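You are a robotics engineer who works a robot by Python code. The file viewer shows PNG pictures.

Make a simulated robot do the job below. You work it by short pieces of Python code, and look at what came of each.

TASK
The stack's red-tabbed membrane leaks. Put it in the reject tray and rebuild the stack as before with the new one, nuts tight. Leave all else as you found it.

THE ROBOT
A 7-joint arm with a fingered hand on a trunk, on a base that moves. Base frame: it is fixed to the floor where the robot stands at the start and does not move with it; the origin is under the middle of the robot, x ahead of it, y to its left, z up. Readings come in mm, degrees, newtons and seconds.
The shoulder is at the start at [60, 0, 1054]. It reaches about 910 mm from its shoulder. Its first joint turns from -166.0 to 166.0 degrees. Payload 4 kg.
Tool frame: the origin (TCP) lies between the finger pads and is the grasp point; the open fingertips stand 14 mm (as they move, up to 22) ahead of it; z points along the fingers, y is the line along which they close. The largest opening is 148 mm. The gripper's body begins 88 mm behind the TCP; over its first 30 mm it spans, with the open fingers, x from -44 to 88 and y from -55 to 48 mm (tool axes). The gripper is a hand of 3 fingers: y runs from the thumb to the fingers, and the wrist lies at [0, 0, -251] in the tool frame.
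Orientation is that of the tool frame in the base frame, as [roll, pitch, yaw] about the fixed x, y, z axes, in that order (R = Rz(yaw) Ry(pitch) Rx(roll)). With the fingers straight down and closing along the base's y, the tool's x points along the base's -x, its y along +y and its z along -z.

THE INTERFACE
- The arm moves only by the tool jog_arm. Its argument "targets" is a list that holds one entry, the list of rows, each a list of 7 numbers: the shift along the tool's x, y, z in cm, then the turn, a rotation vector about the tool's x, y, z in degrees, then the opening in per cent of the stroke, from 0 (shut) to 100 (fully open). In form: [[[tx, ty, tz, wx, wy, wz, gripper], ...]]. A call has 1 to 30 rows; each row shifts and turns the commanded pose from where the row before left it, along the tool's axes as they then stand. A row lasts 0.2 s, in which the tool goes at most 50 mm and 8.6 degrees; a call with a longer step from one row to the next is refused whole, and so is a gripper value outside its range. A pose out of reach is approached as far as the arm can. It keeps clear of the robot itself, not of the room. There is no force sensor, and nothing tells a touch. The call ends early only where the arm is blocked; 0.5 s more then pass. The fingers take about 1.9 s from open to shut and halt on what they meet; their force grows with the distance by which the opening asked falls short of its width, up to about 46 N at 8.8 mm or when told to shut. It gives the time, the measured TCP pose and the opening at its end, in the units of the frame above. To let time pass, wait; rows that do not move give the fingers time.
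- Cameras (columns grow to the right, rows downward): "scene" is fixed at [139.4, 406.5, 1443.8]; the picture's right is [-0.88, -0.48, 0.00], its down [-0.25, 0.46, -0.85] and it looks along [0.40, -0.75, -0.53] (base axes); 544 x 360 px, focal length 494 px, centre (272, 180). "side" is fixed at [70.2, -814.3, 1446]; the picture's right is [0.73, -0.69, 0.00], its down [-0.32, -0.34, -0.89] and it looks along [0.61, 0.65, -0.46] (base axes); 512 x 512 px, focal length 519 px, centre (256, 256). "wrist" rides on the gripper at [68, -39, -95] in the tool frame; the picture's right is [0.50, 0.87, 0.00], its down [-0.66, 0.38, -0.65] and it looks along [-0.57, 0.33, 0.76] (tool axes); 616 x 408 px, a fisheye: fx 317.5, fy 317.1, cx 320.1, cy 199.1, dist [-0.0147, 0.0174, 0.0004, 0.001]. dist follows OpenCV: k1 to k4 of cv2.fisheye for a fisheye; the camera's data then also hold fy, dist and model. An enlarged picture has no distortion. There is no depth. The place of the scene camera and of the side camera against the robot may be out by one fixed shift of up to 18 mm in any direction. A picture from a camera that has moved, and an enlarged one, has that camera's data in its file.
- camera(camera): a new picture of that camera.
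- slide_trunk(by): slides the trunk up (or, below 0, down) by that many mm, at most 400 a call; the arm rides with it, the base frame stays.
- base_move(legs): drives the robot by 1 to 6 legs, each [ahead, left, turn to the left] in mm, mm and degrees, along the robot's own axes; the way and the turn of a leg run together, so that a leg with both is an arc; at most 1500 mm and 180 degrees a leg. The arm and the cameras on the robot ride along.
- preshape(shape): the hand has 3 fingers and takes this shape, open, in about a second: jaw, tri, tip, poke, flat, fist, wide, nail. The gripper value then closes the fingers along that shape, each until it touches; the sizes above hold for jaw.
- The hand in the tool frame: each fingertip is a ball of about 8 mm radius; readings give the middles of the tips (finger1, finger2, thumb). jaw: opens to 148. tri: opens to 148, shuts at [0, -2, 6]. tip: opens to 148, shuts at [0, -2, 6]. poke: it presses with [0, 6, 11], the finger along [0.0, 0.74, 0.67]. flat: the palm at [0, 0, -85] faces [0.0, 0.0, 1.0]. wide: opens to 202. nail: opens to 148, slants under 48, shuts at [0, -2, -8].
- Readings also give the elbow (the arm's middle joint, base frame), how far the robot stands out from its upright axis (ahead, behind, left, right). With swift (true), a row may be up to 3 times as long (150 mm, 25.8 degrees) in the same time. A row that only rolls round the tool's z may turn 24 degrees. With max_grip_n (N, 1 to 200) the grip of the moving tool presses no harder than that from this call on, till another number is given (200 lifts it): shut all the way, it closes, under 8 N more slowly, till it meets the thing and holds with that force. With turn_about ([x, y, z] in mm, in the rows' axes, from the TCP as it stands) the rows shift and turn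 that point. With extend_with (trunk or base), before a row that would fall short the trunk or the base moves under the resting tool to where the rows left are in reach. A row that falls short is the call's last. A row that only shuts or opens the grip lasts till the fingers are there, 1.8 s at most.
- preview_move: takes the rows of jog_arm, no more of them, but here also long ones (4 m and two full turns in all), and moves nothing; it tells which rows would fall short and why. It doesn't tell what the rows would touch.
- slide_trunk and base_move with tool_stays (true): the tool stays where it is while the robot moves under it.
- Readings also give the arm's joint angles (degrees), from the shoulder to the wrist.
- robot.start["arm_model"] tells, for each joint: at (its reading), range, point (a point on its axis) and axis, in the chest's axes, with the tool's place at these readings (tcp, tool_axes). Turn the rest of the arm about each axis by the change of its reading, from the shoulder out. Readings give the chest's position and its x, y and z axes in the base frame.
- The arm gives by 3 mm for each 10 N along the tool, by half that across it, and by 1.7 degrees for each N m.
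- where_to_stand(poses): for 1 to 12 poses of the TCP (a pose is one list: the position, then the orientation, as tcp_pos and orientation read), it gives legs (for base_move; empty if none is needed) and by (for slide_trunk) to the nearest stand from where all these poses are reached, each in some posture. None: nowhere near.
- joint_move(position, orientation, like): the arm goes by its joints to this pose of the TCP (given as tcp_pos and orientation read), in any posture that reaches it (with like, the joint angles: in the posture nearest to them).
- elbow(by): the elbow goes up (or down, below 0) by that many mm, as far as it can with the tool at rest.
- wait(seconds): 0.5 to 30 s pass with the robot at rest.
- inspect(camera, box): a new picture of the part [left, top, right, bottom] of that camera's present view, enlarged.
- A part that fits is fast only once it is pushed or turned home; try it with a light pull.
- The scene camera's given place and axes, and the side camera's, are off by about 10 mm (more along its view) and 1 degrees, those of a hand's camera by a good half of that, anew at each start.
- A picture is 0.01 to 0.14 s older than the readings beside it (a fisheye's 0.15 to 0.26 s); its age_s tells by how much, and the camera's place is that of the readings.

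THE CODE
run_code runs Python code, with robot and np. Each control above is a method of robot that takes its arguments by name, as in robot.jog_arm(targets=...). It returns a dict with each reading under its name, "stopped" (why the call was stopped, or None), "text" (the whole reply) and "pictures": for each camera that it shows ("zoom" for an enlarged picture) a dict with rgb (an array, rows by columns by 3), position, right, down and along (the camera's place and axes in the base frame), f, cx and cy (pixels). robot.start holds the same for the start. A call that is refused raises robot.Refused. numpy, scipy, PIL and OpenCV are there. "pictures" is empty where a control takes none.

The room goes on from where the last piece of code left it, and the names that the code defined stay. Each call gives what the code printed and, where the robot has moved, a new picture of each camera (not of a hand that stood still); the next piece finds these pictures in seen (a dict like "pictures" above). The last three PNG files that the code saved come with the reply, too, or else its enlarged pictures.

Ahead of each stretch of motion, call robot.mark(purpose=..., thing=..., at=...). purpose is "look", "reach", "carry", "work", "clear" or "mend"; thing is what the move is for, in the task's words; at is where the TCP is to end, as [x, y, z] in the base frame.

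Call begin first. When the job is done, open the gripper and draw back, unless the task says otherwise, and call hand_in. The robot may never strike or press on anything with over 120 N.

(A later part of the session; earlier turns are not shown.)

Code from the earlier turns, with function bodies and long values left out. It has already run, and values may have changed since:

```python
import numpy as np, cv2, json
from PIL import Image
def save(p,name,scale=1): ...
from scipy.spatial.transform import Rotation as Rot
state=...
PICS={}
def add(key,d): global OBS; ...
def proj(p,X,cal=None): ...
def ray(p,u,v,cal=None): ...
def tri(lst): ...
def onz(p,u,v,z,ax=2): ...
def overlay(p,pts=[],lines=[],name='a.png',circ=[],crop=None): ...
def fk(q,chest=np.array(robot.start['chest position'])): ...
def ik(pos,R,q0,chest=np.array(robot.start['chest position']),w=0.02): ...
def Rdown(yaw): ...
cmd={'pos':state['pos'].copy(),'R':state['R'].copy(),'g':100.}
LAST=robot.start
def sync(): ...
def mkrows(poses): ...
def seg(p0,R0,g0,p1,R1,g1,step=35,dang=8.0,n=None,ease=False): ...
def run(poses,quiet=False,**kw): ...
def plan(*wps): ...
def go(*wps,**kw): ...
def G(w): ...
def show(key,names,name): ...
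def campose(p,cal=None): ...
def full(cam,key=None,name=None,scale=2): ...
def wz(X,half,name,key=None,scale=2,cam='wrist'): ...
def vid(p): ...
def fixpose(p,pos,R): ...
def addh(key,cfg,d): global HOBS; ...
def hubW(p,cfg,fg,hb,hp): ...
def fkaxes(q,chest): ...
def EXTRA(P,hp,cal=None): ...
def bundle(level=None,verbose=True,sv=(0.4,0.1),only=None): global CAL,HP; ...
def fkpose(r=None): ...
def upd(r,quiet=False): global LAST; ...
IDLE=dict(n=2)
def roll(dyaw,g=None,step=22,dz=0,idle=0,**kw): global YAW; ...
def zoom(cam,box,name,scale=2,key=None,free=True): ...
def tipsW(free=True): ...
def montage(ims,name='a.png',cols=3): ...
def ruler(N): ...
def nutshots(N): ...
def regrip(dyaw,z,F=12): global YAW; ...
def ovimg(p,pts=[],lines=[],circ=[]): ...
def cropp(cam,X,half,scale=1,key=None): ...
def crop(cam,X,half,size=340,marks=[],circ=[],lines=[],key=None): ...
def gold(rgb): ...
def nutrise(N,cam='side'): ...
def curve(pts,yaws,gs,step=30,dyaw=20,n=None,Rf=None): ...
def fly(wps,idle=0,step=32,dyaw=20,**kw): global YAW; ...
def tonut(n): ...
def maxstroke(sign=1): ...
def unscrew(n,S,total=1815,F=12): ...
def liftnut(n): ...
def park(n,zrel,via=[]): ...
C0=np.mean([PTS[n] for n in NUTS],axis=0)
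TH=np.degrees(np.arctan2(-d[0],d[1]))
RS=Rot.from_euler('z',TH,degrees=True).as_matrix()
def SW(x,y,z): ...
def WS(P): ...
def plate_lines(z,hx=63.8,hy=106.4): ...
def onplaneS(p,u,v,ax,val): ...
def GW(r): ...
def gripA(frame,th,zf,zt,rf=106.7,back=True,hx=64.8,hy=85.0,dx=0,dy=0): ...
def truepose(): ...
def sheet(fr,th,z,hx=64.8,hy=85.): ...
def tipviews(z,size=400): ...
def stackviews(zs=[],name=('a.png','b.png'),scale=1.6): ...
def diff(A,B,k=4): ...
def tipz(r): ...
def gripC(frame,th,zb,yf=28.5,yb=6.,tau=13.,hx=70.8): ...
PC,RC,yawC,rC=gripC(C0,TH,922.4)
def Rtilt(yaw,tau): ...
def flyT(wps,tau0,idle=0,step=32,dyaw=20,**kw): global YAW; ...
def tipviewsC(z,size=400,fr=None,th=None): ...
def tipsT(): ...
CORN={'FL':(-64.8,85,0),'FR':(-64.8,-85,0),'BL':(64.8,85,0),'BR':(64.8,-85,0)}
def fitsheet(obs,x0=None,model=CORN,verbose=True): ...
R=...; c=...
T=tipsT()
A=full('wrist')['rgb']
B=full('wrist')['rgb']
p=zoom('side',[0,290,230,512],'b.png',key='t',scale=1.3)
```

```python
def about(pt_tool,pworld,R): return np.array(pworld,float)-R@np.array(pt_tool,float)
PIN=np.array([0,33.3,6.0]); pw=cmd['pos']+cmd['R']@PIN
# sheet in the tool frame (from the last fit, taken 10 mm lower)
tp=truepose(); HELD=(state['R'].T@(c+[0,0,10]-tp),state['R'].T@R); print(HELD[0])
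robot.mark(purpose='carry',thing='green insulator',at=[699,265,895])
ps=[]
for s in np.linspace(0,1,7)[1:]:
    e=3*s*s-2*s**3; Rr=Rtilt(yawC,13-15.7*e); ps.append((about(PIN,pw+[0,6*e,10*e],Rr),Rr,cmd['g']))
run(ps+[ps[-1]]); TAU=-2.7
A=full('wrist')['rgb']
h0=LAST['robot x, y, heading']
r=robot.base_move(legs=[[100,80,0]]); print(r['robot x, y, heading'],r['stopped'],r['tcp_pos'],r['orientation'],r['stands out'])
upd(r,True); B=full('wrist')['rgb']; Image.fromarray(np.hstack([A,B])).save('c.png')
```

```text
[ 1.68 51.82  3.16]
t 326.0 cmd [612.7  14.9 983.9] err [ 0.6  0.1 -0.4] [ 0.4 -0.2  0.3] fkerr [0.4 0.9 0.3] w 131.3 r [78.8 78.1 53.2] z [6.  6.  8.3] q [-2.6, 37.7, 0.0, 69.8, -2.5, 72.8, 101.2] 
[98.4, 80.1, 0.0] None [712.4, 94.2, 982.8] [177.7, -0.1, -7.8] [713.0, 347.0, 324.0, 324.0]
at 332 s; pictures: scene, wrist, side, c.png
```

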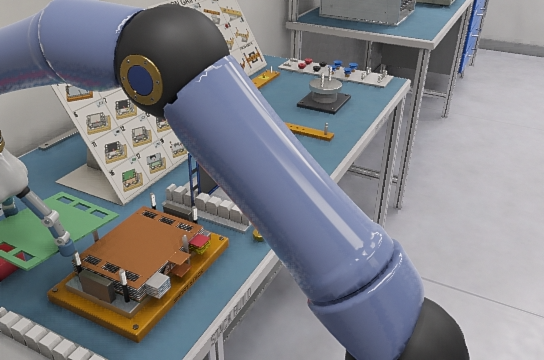

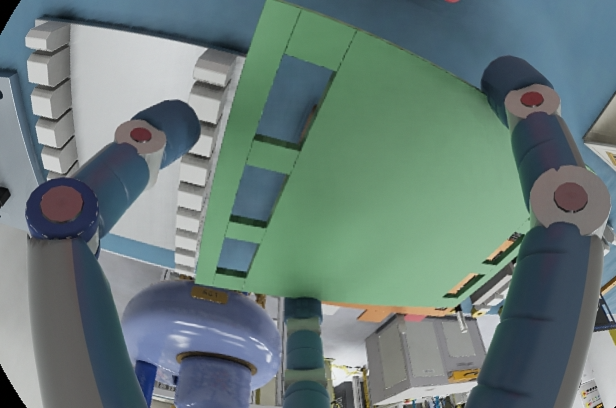

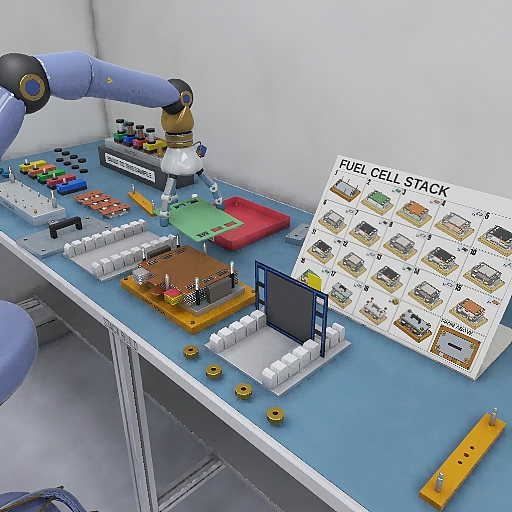

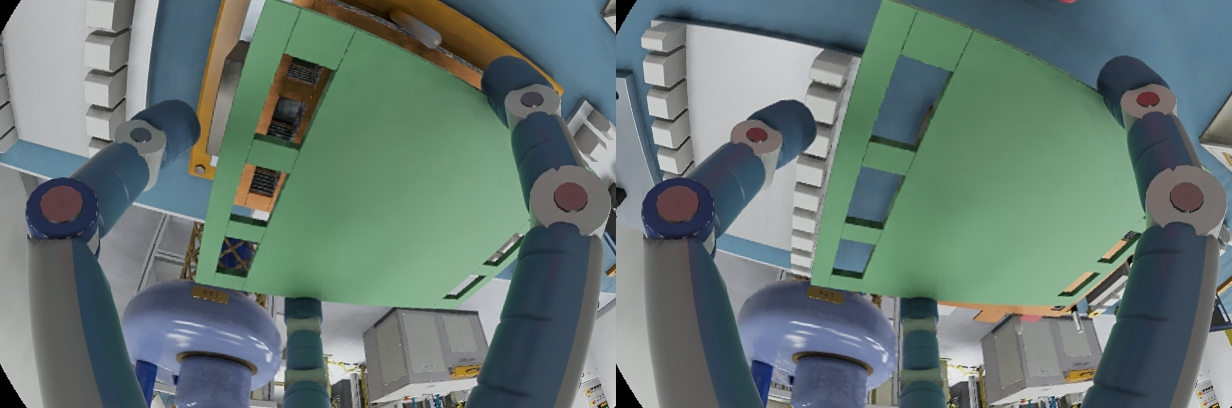

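```python
tp=truepose(); print(tp,LAST['chest position'],LAST['chest axes']); cmd['pos']=tp-[0.4,0.2,-0.4]
p=zoom('side',[155,180,255,255],'a.png',key='t',scale=1.6)
p=zoom('scene',[0,180,135,280],'b.png',key='t2',scale=1.6)
p=zoom('wrist',[0,0,260,230],'c.png',key='w14',scale=1.6)
```

```text
[711.39  94.15 983.97] [99.6, 79.6, 1054.0] [[1.0, 0.0003, -0.0006], [-0.0003, 1.0, -0.0004], [0.0006, 0.0004, 1.0]]
at 335 s; pictures: a.png, b.png, c.png
```

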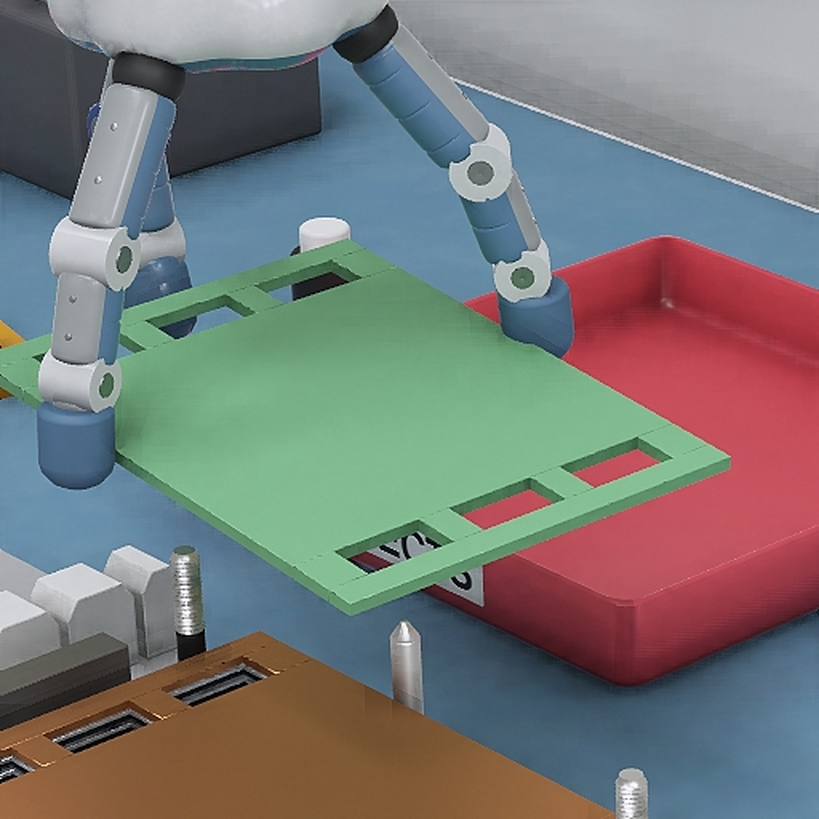

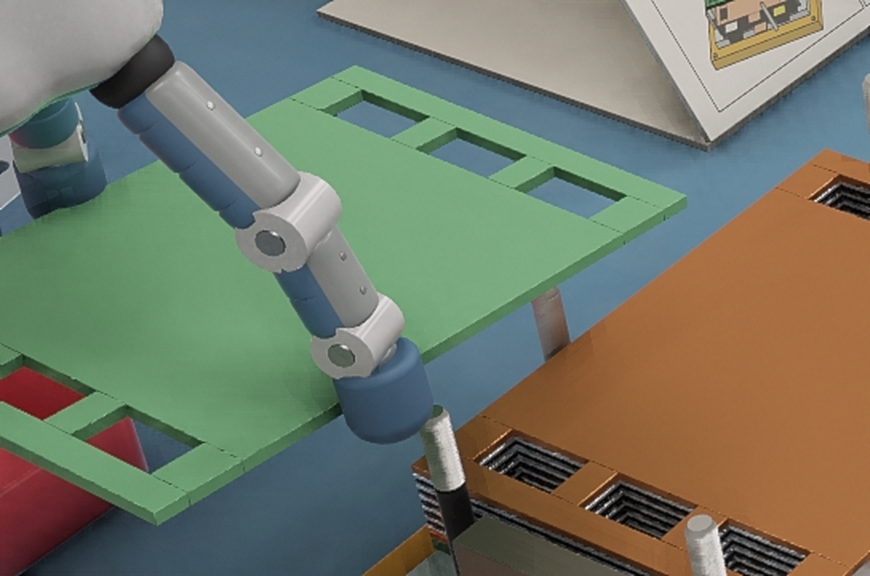

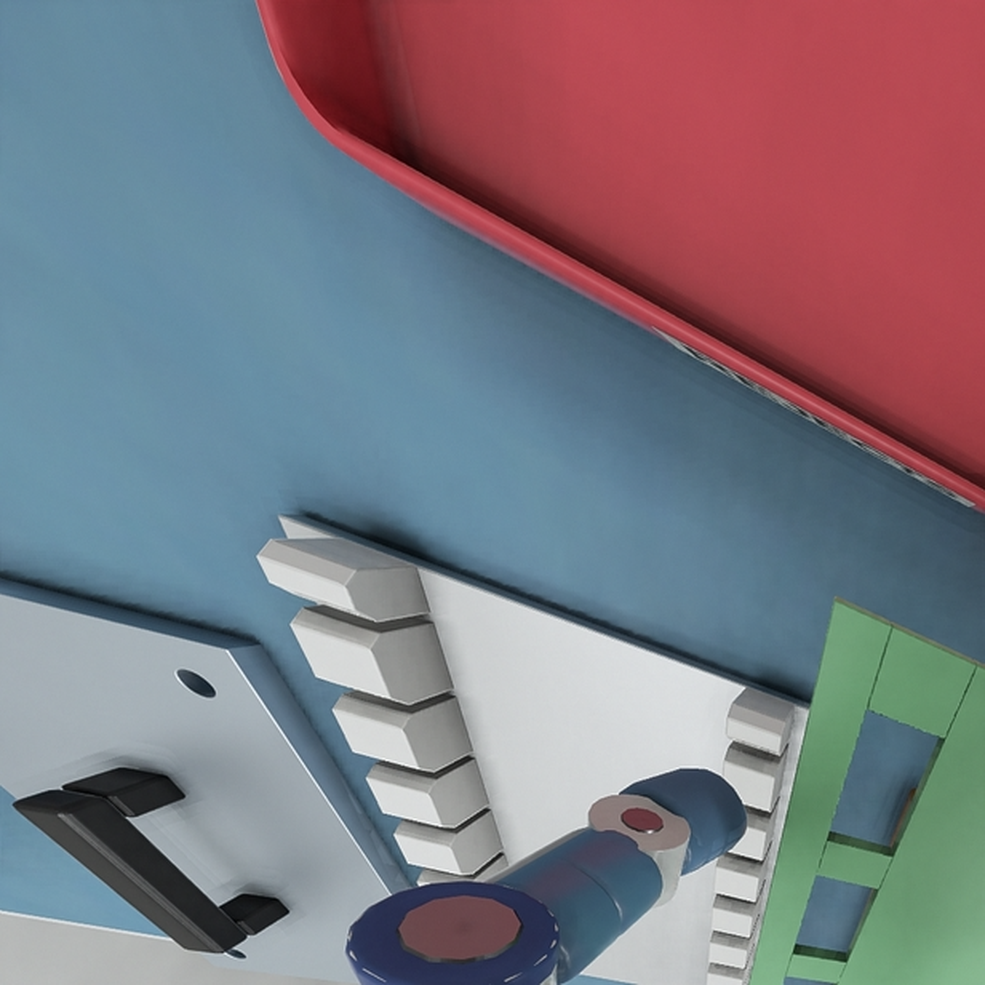

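```python
c,R=fitsheet([('t','FR',352,603),('t','BR',731,458),('t','BL',350,239),('t2','BR',355,64),('t2','FR',686,196),('t2','FL',156,512)],x0=cmd['pos'])
print('wrist check BL',proj(PICS['w14'],c+R@np.array(CORN['BL'])),'seen (835,598)')
tp=truepose(); HELD=(cmd['R'].T@(c-tp),cmd['R'].T@R); print(HELD[0])
print('rack back corner',onz('w14',279,516,867.3),onz('w14',808,707,867.3),onz('s12',791,346,867.3),onz('s12',65,537,867.3),onz('s12',400,770,867.3))
for a,b in [((712,258),(257,556)),((734,248),(272,539)),((736,277),(343,589)),((758,267),(354,570))]: print(tri([('s12',*a),('w14',*b)]))
ZR=896.8
print('teeth',[onz('s12',*uv,ZR) for uv in [(320,622),(344,613),(345,646),(369,637),(83,466),(107,457),(106,486),(130,478),(389,595),(437,579),(414,620),(462,603)]])
print('tray',[onz('s3',*uv,889) for uv in [(52,393),(392,552),(770,394),(424,265)]],tri([('s3',54,394),('w14',335,135)]))
```

```text
centre [707.6  42.9 979.3] in stack frame [100.3  85.6 979.3] rot [ 5.32 -0.53 -1.35] rms 1.4
wrist check BL [[839.71 594.32]] seen (835,598)
[ 3.49 50.98  7.09]
rack back corner [712.2  308.08 867.3 ] [714.98 137.78 867.3 ] [714.02 273.79 867.3 ] [493.44 305.69 867.3 ] [496.6  121.72 867.3 ]
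[705.79 299.21 890.14]
[711.83 293.45 892.14]
[703.86 281.44 889.35]
[710.4  276.7  891.08]
teeth [array([497.23, 156.22, 896.8 ]), array([504.15, 156.43, 896.8 ]), array([495.53, 139.91, 896.8 ]), array([502.38, 140.06, 896.8 ]), array([494.23, 285.09, 896.8 ]), array([501.63, 285.84, 896.8 ]), array([493.17, 268.96, 896.8 ]), array([500.22, 269.06, 896.8 ]), array([517.59, 157.41, 896.8 ]), array([531.23, 156.84, 896.8 ]), array([515.39, 140.41, 896.8 ]), array([529.16, 140.23, 896.8 ])]
tray [array([799.16, 253.11, 889.  ]), array([801.72,  39.27, 889.  ]), array([1016.98,   44.02,  889.  ]), array([1011.87,  256.7 ,  889.  ])] [796.06 246.26 891.34]
at 337 s; pictures: none, as the robot has not moved
```

```python
for b,t in [((364,743),(345,646)),((411,725),(369,637)),((422,721),(414,620)),((501,691),(462,603)),((124,578),(106,486)),((752,358),(736,277)),((791,346),(758,267))]:
    B=onplaneS('s12',*b,2,867.3); T=onplaneS('s12',*t,1,B[1]); print(SW(*B),SW(*T))
zoom('side',[200,250,360,400],None,key='s1b')
for b,t in [((456,923),(437,833)),((501,892),(486,784)),((112,694),(96,603))]:
    B=onplaneS('s1',*b,2,867.3); T=onplaneS('s1',*t,1,B[1]); print(SW(*B),SW(*T))
```

```text
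[496.79 140.77 867.3 ] [495.91 140.76 896.32]
[510.36 140.89 867.3 ] [502.7  140.77 896.4 ]
[513.51 140.82 867.3 ] [515.6  140.85 896.55]
[536.78 140.9  867.3 ] [529.42 140.78 896.49]
[494.05 270.64 867.3 ] [493.84 270.63 895.97]
[700.45 274.56 867.3 ] [698.02 274.52 895.2 ]
[714.02 273.79 867.3 ] [705.42 273.65 896.54]
[ 519.63 -378.92  867.3 ] [ 512.29 -379.04  900.53]
[ 535.95 -378.76  867.3 ] [ 529.43 -378.86  905.81]
[ 515.93 -249.47  867.3 ] [ 511.74 -249.54  900.22]
at 339 s; pictures: 479_zoom.png
```

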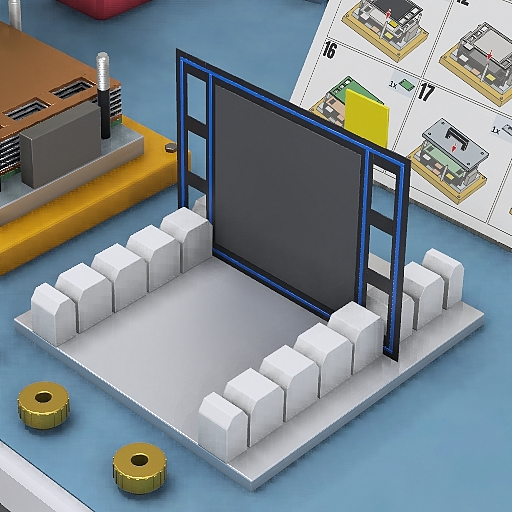

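```python
def toolfor(c,R,held=None):
    hp,hR=held or HELD; Rt=R@hR.T; return np.array(c,float)-Rt@hp,Rt
GP=np.array([688,216.5,900.0])
P1,R1=toolfor(GP,RS); print(P1,Rot.from_matrix(R1).as_euler('xyz',degrees=True))
def smooth(wps,step=18,dang=4,idle=0,g=None):
    """eased path through poses (pos,R[,g])"""
    from scipy.interpolate import PchipInterpolator as PI
    R0=cmd['R']; X=[np.r_[cmd['pos'],0,0,0,cmd['g']]]
    for w in wps: X.append(np.r_[w[0],np.degrees(Rot.from_matrix(R0.T@w[1]).as_rotvec()),w[2] if len(w)>2 else X[-1][6]])
    X=np.array(X); d=np.diff(X,axis=0); cost=np.maximum(np.maximum(np.linalg.norm(d[:,:3],axis=1)/step,np.linalg.norm(d[:,3:6],axis=1)/dang),1.0)
    t=np.r_[0,np.cumsum(cost)]; F=PI(t,X); n=int(np.ceil(t[-1]*1.25))+1
    while True:
        u=np.linspace(0,1,n+1); a=min(0.5,2.5/n); s=np.where(u<a,u*u/(2*a),np.where(u>1-a,1-a-(1-u)**2/(2*a),u-a/2))/(1-a)
        v=F(np.clip(s,0,1)*t[-1]); ps=[(x[:3],R0@Rot.from_rotvec(np.radians(x[3:6])).as_matrix(),float(np.clip(x[6],0,100))) for x in v[1:]]
        rw=np.array(mkrows(ps))
        if np.linalg.norm(rw[:,:3],axis=1).max()*10<=min(step*1.4,49) and np.linalg.norm(rw[:,3:6],axis=1).max()<=min(dang*1.4,8.5): break
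        n+=1
    return ps+[ps[-1]]*idle
run(smooth([(P1+[0,-20,55],R1),(P1+[0,0,12],R1)],idle=2))
tp=truepose(); print(tp-cmd['pos'])
p=zoom('side',[95,175,195,260],None,key='t',scale=1.6); ovimg(p,lines=[sheet(GP,TH,912)]).save('a.png')
```

```text
[690.57 268.02 899.88] [171.96  -0.25  -6.73]
t 344.7 cmd [690.6 268.  911.9] err [ 1.5  0.4 -2. ] [ 0.2 -0.3  0.3] fkerr [ 0.2  0.1 -0.2] w 131.2 r [78.8 77.5 53.2] z [6.  6.1 8.3] q [-23.2, 46.3, -1.0, 68.1, -6.7, 69.1, 121.5] 
[ 0.28  0.16 -0.9 ]
at 346 s; pictures: scene, wrist, side, a.png
```

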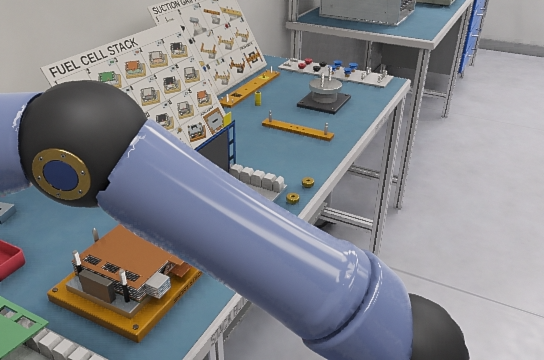

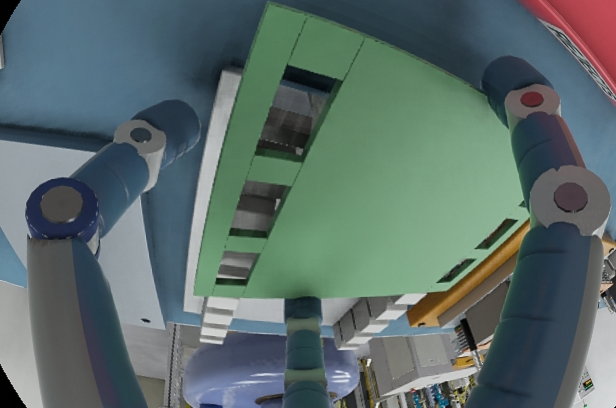

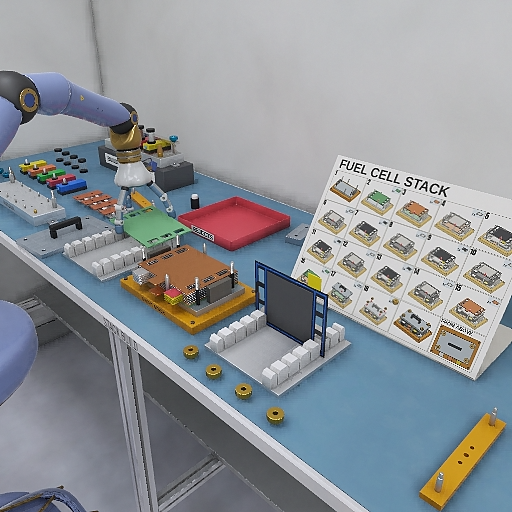

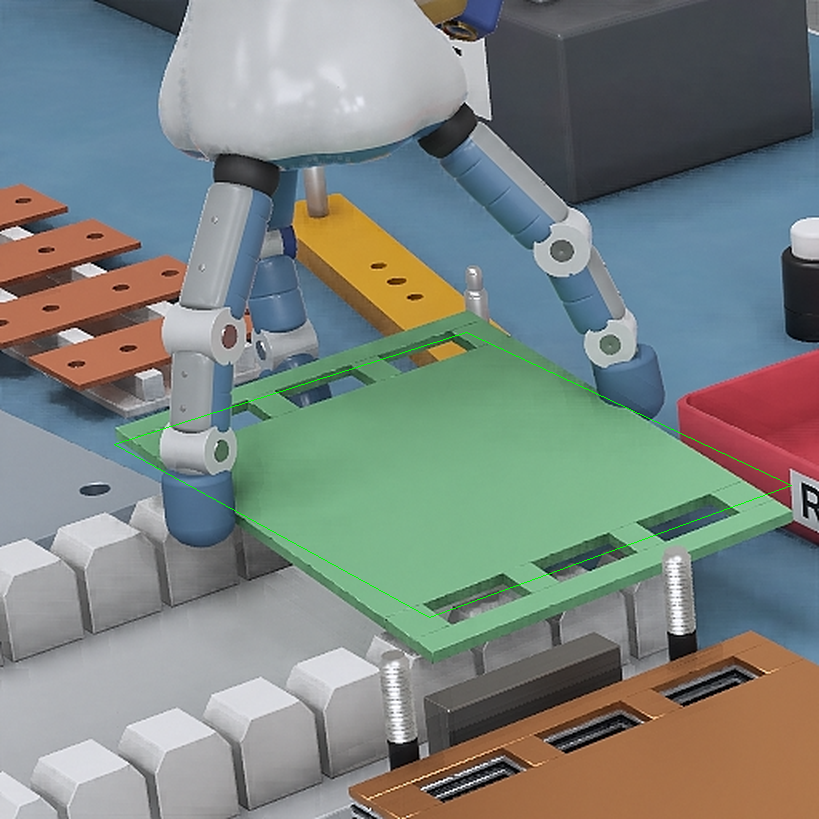

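```python
go(dict(p=P1+[0,0,0.8],n=4),dict(n=1))
robot.mark(purpose='clear',thing='green insulator',at=list(P1+[0,0,60]))
go(dict(g=GW(92),n=1),dict(n=1))
p=zoom('side',[95,175,195,260],None,key='t',scale=1.6); ovimg(p,lines=[sheet(GP,TH,900)]).save('a.png')
p=zoom('side',[128,238,248,328],None,key='t2',scale=1.6); ovimg(p,lines=[sheet(C0,TH,923.6)]).save('b.png')
```

```text
t 348.6 cmd [690.6 268.  900.7] err [ 1.1  0.3 -1. ] [ 0.2 -0.3  0.3] fkerr [ 0.5 -0.5  0.1] w 131.2 r [78.8 77.5 53.2] z [6.  6.1 8.3] q [-23.2, 47.0, -1.1, 68.8, -6.7, 67.7, 121.6] 
t 350.4 cmd [690.6 268.  900.7] err [ 1.6 -0.2  0.5] [ 0.2 -0.3  0.3] fkerr [ 0.4 -0.8  1.3] w 168.0 r [92.1 92.4 91.7] z [-0.1 -0.3 -0.3] q [-23.3, 46.9, -1.2, 68.8, -6.8, 67.8, 121.7]
at 350 s; pictures: scene, wrist, side, a.png, b.png
```

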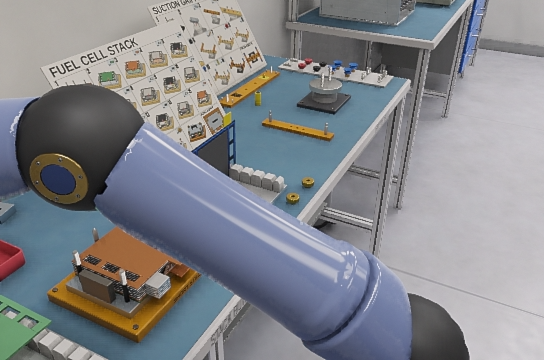

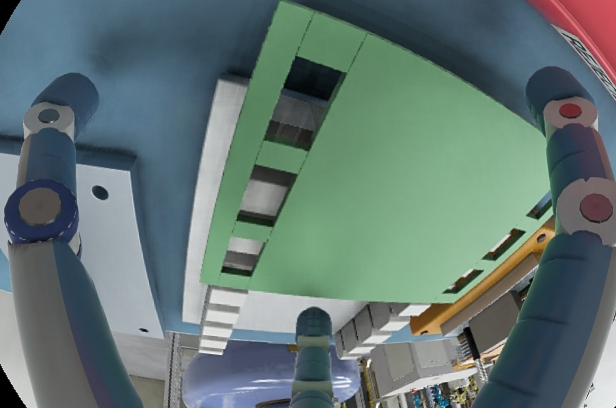

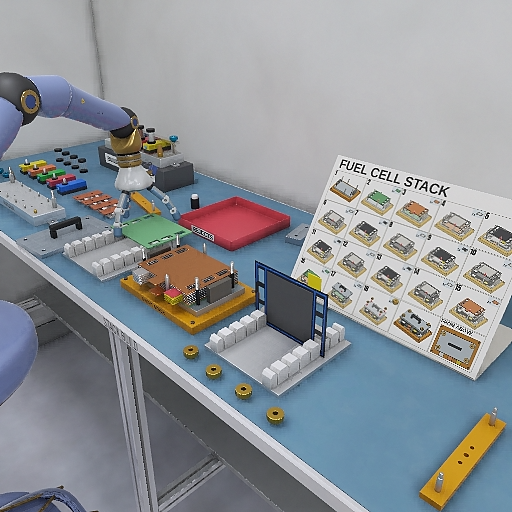

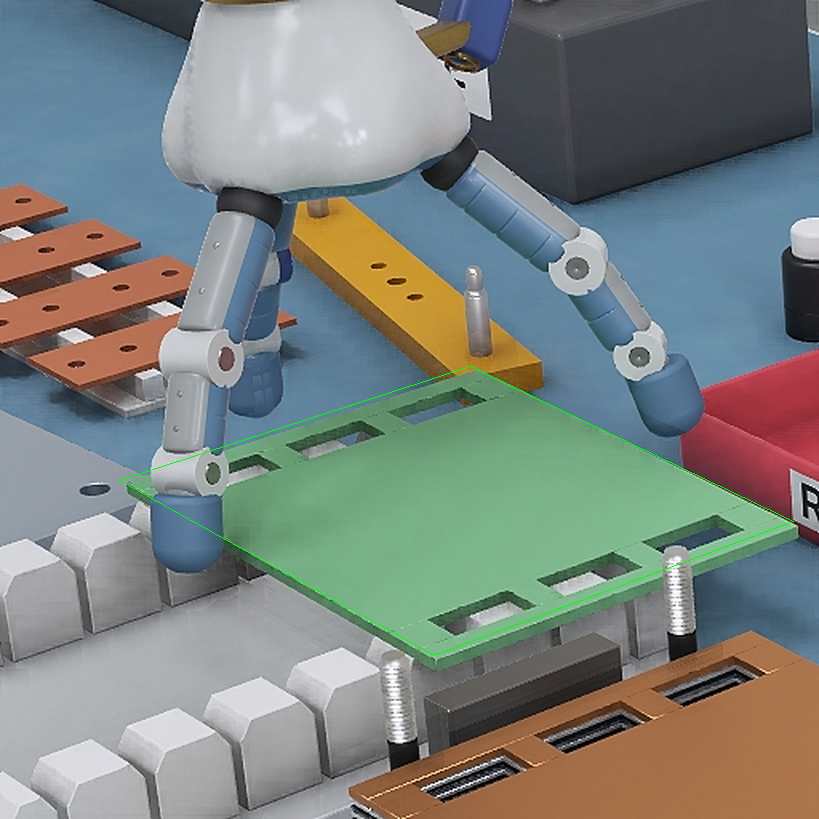

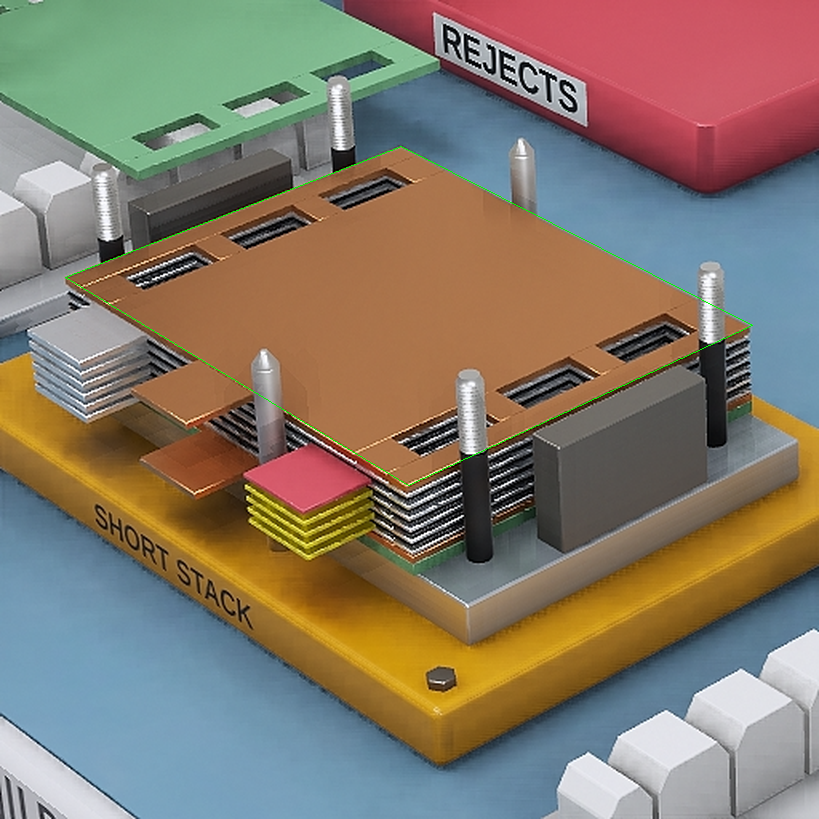

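```python
PC,RC,yawC,rC=gripC(C0,TH,921.0,yf=25.5,yb=-20,tau=12.5); print(WS(PC),yawC,rC)
robot.mark(purpose='reach',thing='copper collector',at=list(PC))
run(smooth([(cmd['pos']+[0,0,55],cmd['R'],GW(93)),(PC+[15,70,65],RC,GW(95)),(PC+[0,0,45],RC,GW(95)),(PC+[0,0,10],RC,GW(95))],step=32,dang=6,idle=2))
print(truepose()-cmd['pos'],[WS(t) for t in tipsT()])
OFF=truepose()-cmd['pos']; montage(tipviewsC(923.6)); OFF=np.zeros(3)
```

```text
[ 12.57  41.86 934.07] -16.884497772639026 85.87220704885844
t 354.1 cmd [620.6  -2.3 944.1] err [ 0.7 -0.2 -2. ] [ 0.4 -0.2  0.4] fkerr [ 1.3 -1.6 -2.8] w 169.7 r [94.7 94.  94.7] z [-1.4 -1.3 -1.8] q [16.0, 25.9, -1.2, 98.8, 16.2, 56.4, 80.3] 
[ 0.65 -1.04 -2.3 ] [array([ 77.7 , -27.89, 932.76]), array([-78.32,  21.32, 932.42]), array([ 40.69, 128.51, 964.67])]
at 354 s; pictures: scene, wrist, side, a.png
```

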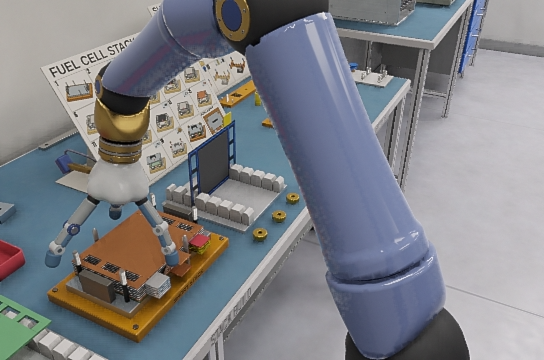

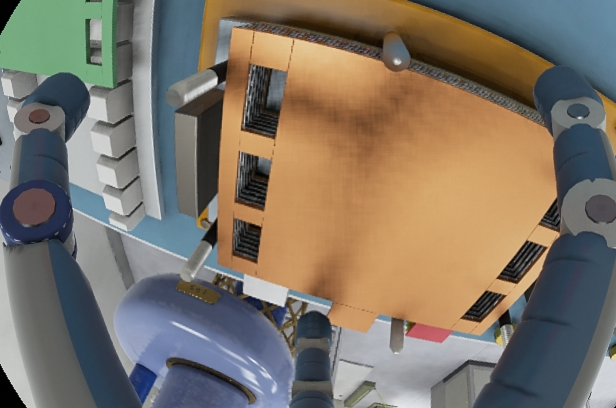

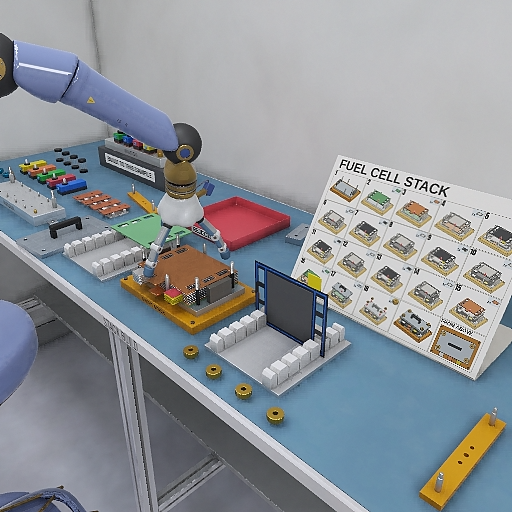

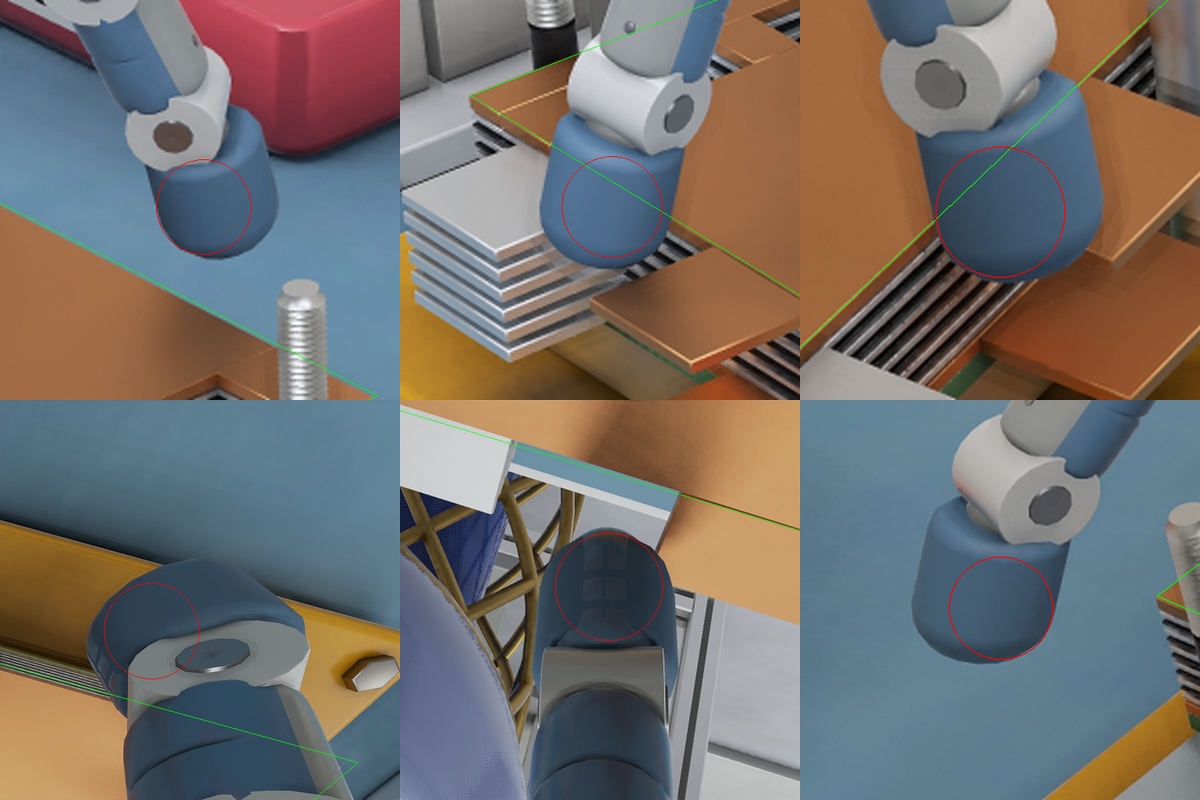

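```python
go(dict(p=PC+[-0.6,3.8,2.6],n=3,ease=True),dict(n=1))
print(truepose()-PC,[WS(t) for t in tipsT()]); E0=truepose()-cmd['pos']
go(dict(g=5,n=1),dict(p=cmd['pos']+Rot.from_euler('z',yawC,degrees=True).apply([0,-4,0]),n=4),dict(n=2),max_grip_n=18)
print(LAST['fingertips'],[WS(t) for t in tipsT()],truepose()-cmd['pos']-E0)
OFF=truepose()-cmd['pos']; montage(tipviewsC(923.6)); OFF=np.zeros(3)
```

```text
t 355.1 cmd [620.    1.5 936.7] err [ 1.3 -0.4 -0.5] [ 0.4 -0.2  0.4] fkerr [ 1.9 -1.7 -2.2] w 169.7 r [94.7 94.  94.7] z [-1.4 -1.3 -1.8] q [15.6, 26.3, -1.1, 99.5, 16.3, 55.2, 80.5] 
[0.89 2.85 1.39] [array([ 78.  , -24.  , 926.46]), array([-78.02,  25.21, 926.12]), array([ 40.99, 132.4 , 958.36])]
t 361.5 cmd [618.8  -2.3 936.7] err [ 0.1 -0.6  0.3] [ 0.  -0.3  0.9] fkerr [ 0.5 -2.6 -1.6] w 130.0 r [73.8 82.8 47.4] z [6.4 5.  8.2] q [16.1, 26.1, -1.2, 99.7, 16.2, 55.3, 79.5] 
[[68.8, 26.8, 6.4], [-73.9, 37.3, 5.0], [0.8, -47.4, 8.2]] [array([ 69.62,  -3.19, 924.41]), array([-69.97,  28.26, 922.74]), array([ 25.69,  86.28, 938.48])] [-1.33 -0.36  0.68]
at 366 s; pictures: scene, wrist, side, a.png
```

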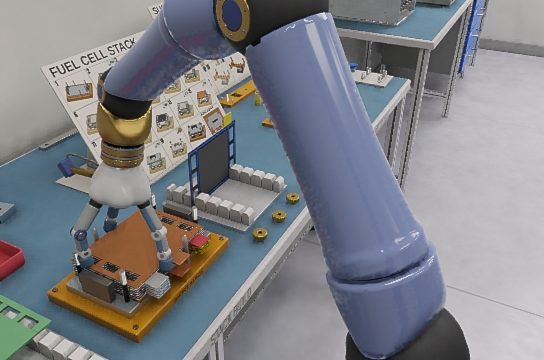

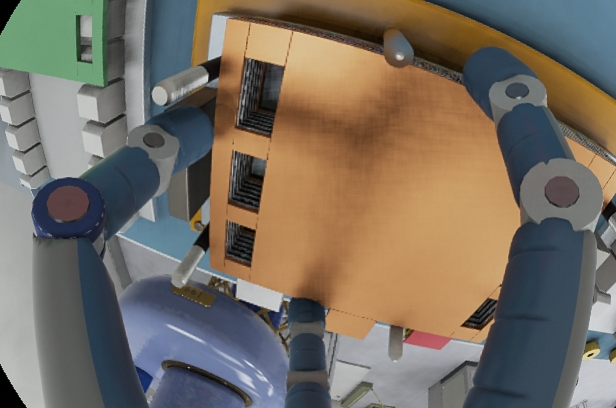

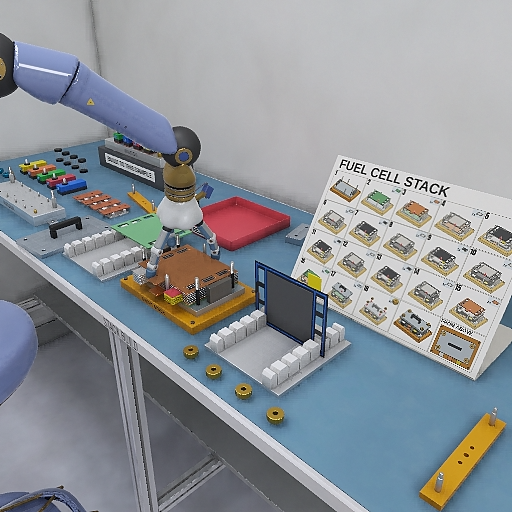

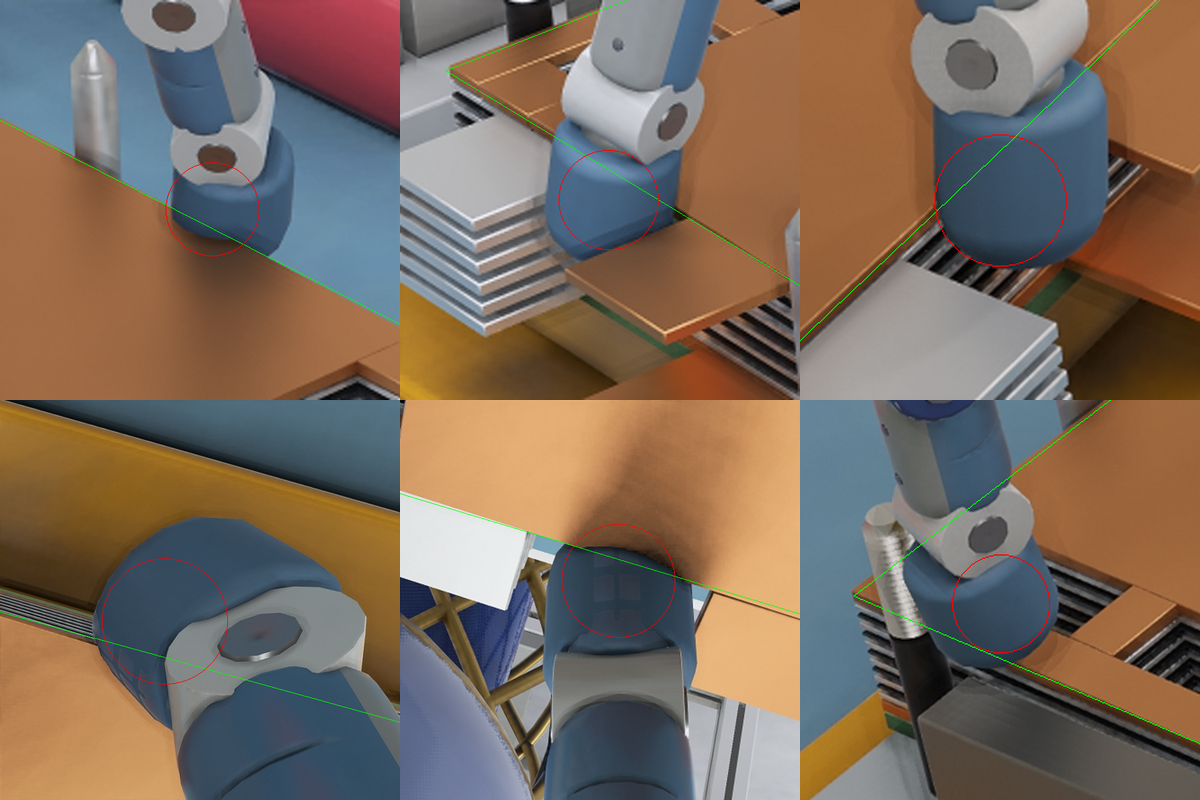

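```python
robot.mark(purpose='carry',thing='copper collector',at=[532,258,910])
go(dict(p=cmd['pos']+[0,0,8],n=4),dict(n=2))
print(LAST['fingertips'],[WS(t) for t in tipsT()],truepose()-cmd['pos']-E0)
stackviews([923.6+8])
```

```text
t 368.2 cmd [618.8  -2.3 944.7] err [ 1.  -1.2 -0.2] [-0.2 -0.2  0.7] fkerr [-0.1 -1.5 -0.2] w 104.7 r [66.3 72.9 42. ] z [9.3 7.4 6. ] q [15.7, 25.4, -1.5, 99.1, 15.8, 56.5, 80.2] 
[[61.8, 23.9, 9.3], [-65.2, 32.5, 7.4], [-0.1, -42.0, 6.0]] [array([ 63.59,   2.55, 930.66]), array([-60.37,  31.54, 930.22]), array([ 23.12,  81.63, 947.82])] [-1.52  0.28  1.19]
at 370 s; pictures: scene, wrist, side, a.png, b.png
```

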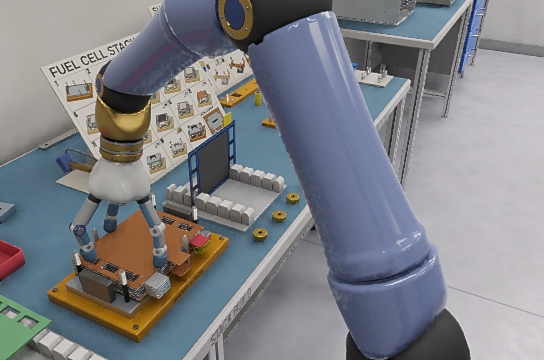

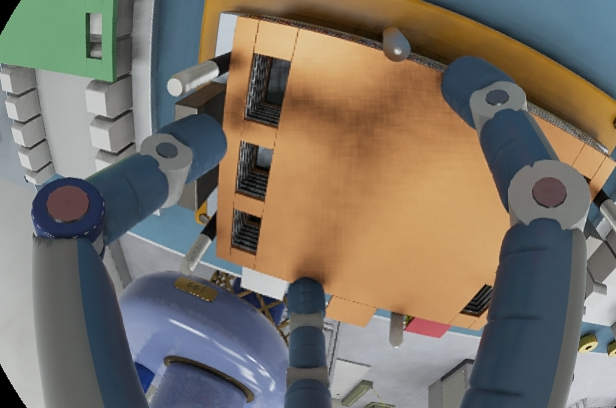

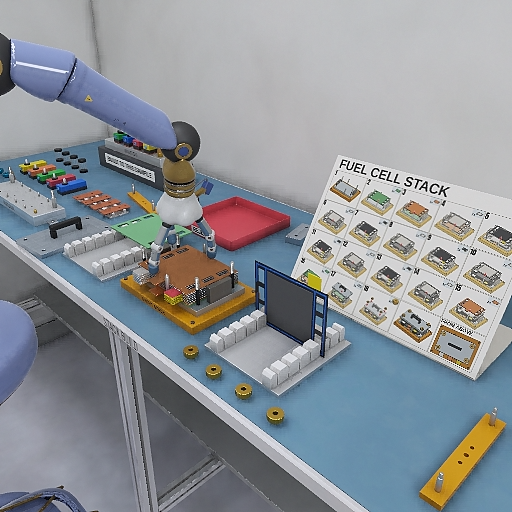

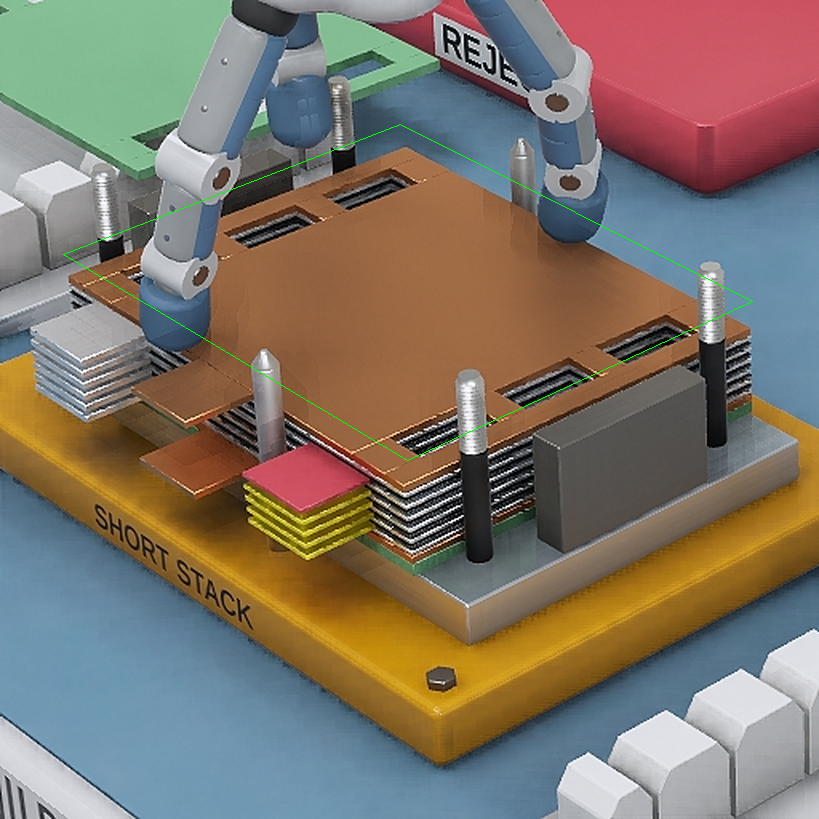

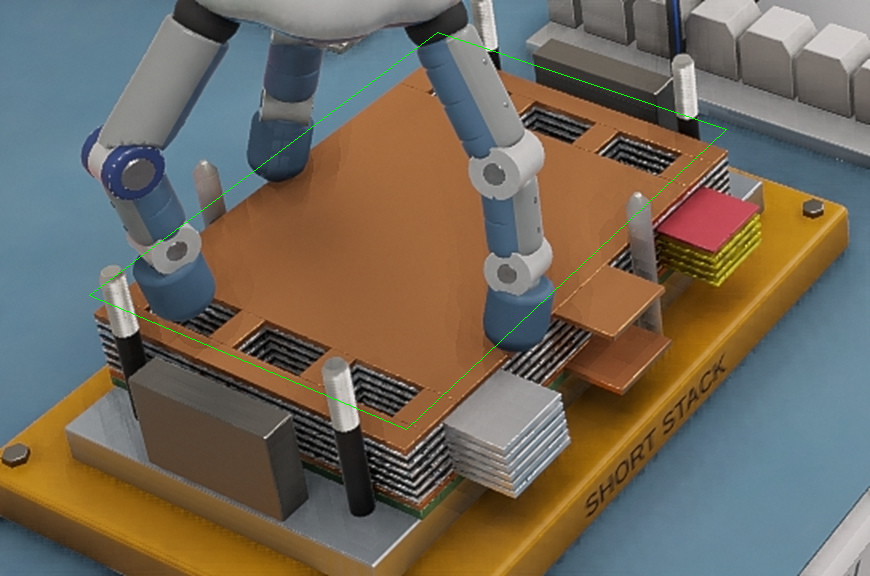

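```python
robot.mark(purpose='mend',thing='copper collector',at=list(cmd['pos']+[0,0,6]))
go(dict(p=cmd['pos']+[0,0,6],g=GW(70),n=1),dict(g=GW(94),n=1),IDLE)
stackviews([923.6])
```

```text
t 372.2 cmd [618.8  -2.3 950.7] err [ 0.9  0.2 -2.7] [ 0.4 -0.2  0.5] fkerr [ 1.4  0.2 -1.7] w 170.5 r [94.8 93.6 94. ] z [-0.9 -0.5 -2.1] q [15.8, 25.2, -1.4, 98.6, 16.1, 57.3, 80.6]
at 372 s; pictures: scene, wrist, side, a.png, b.png
```

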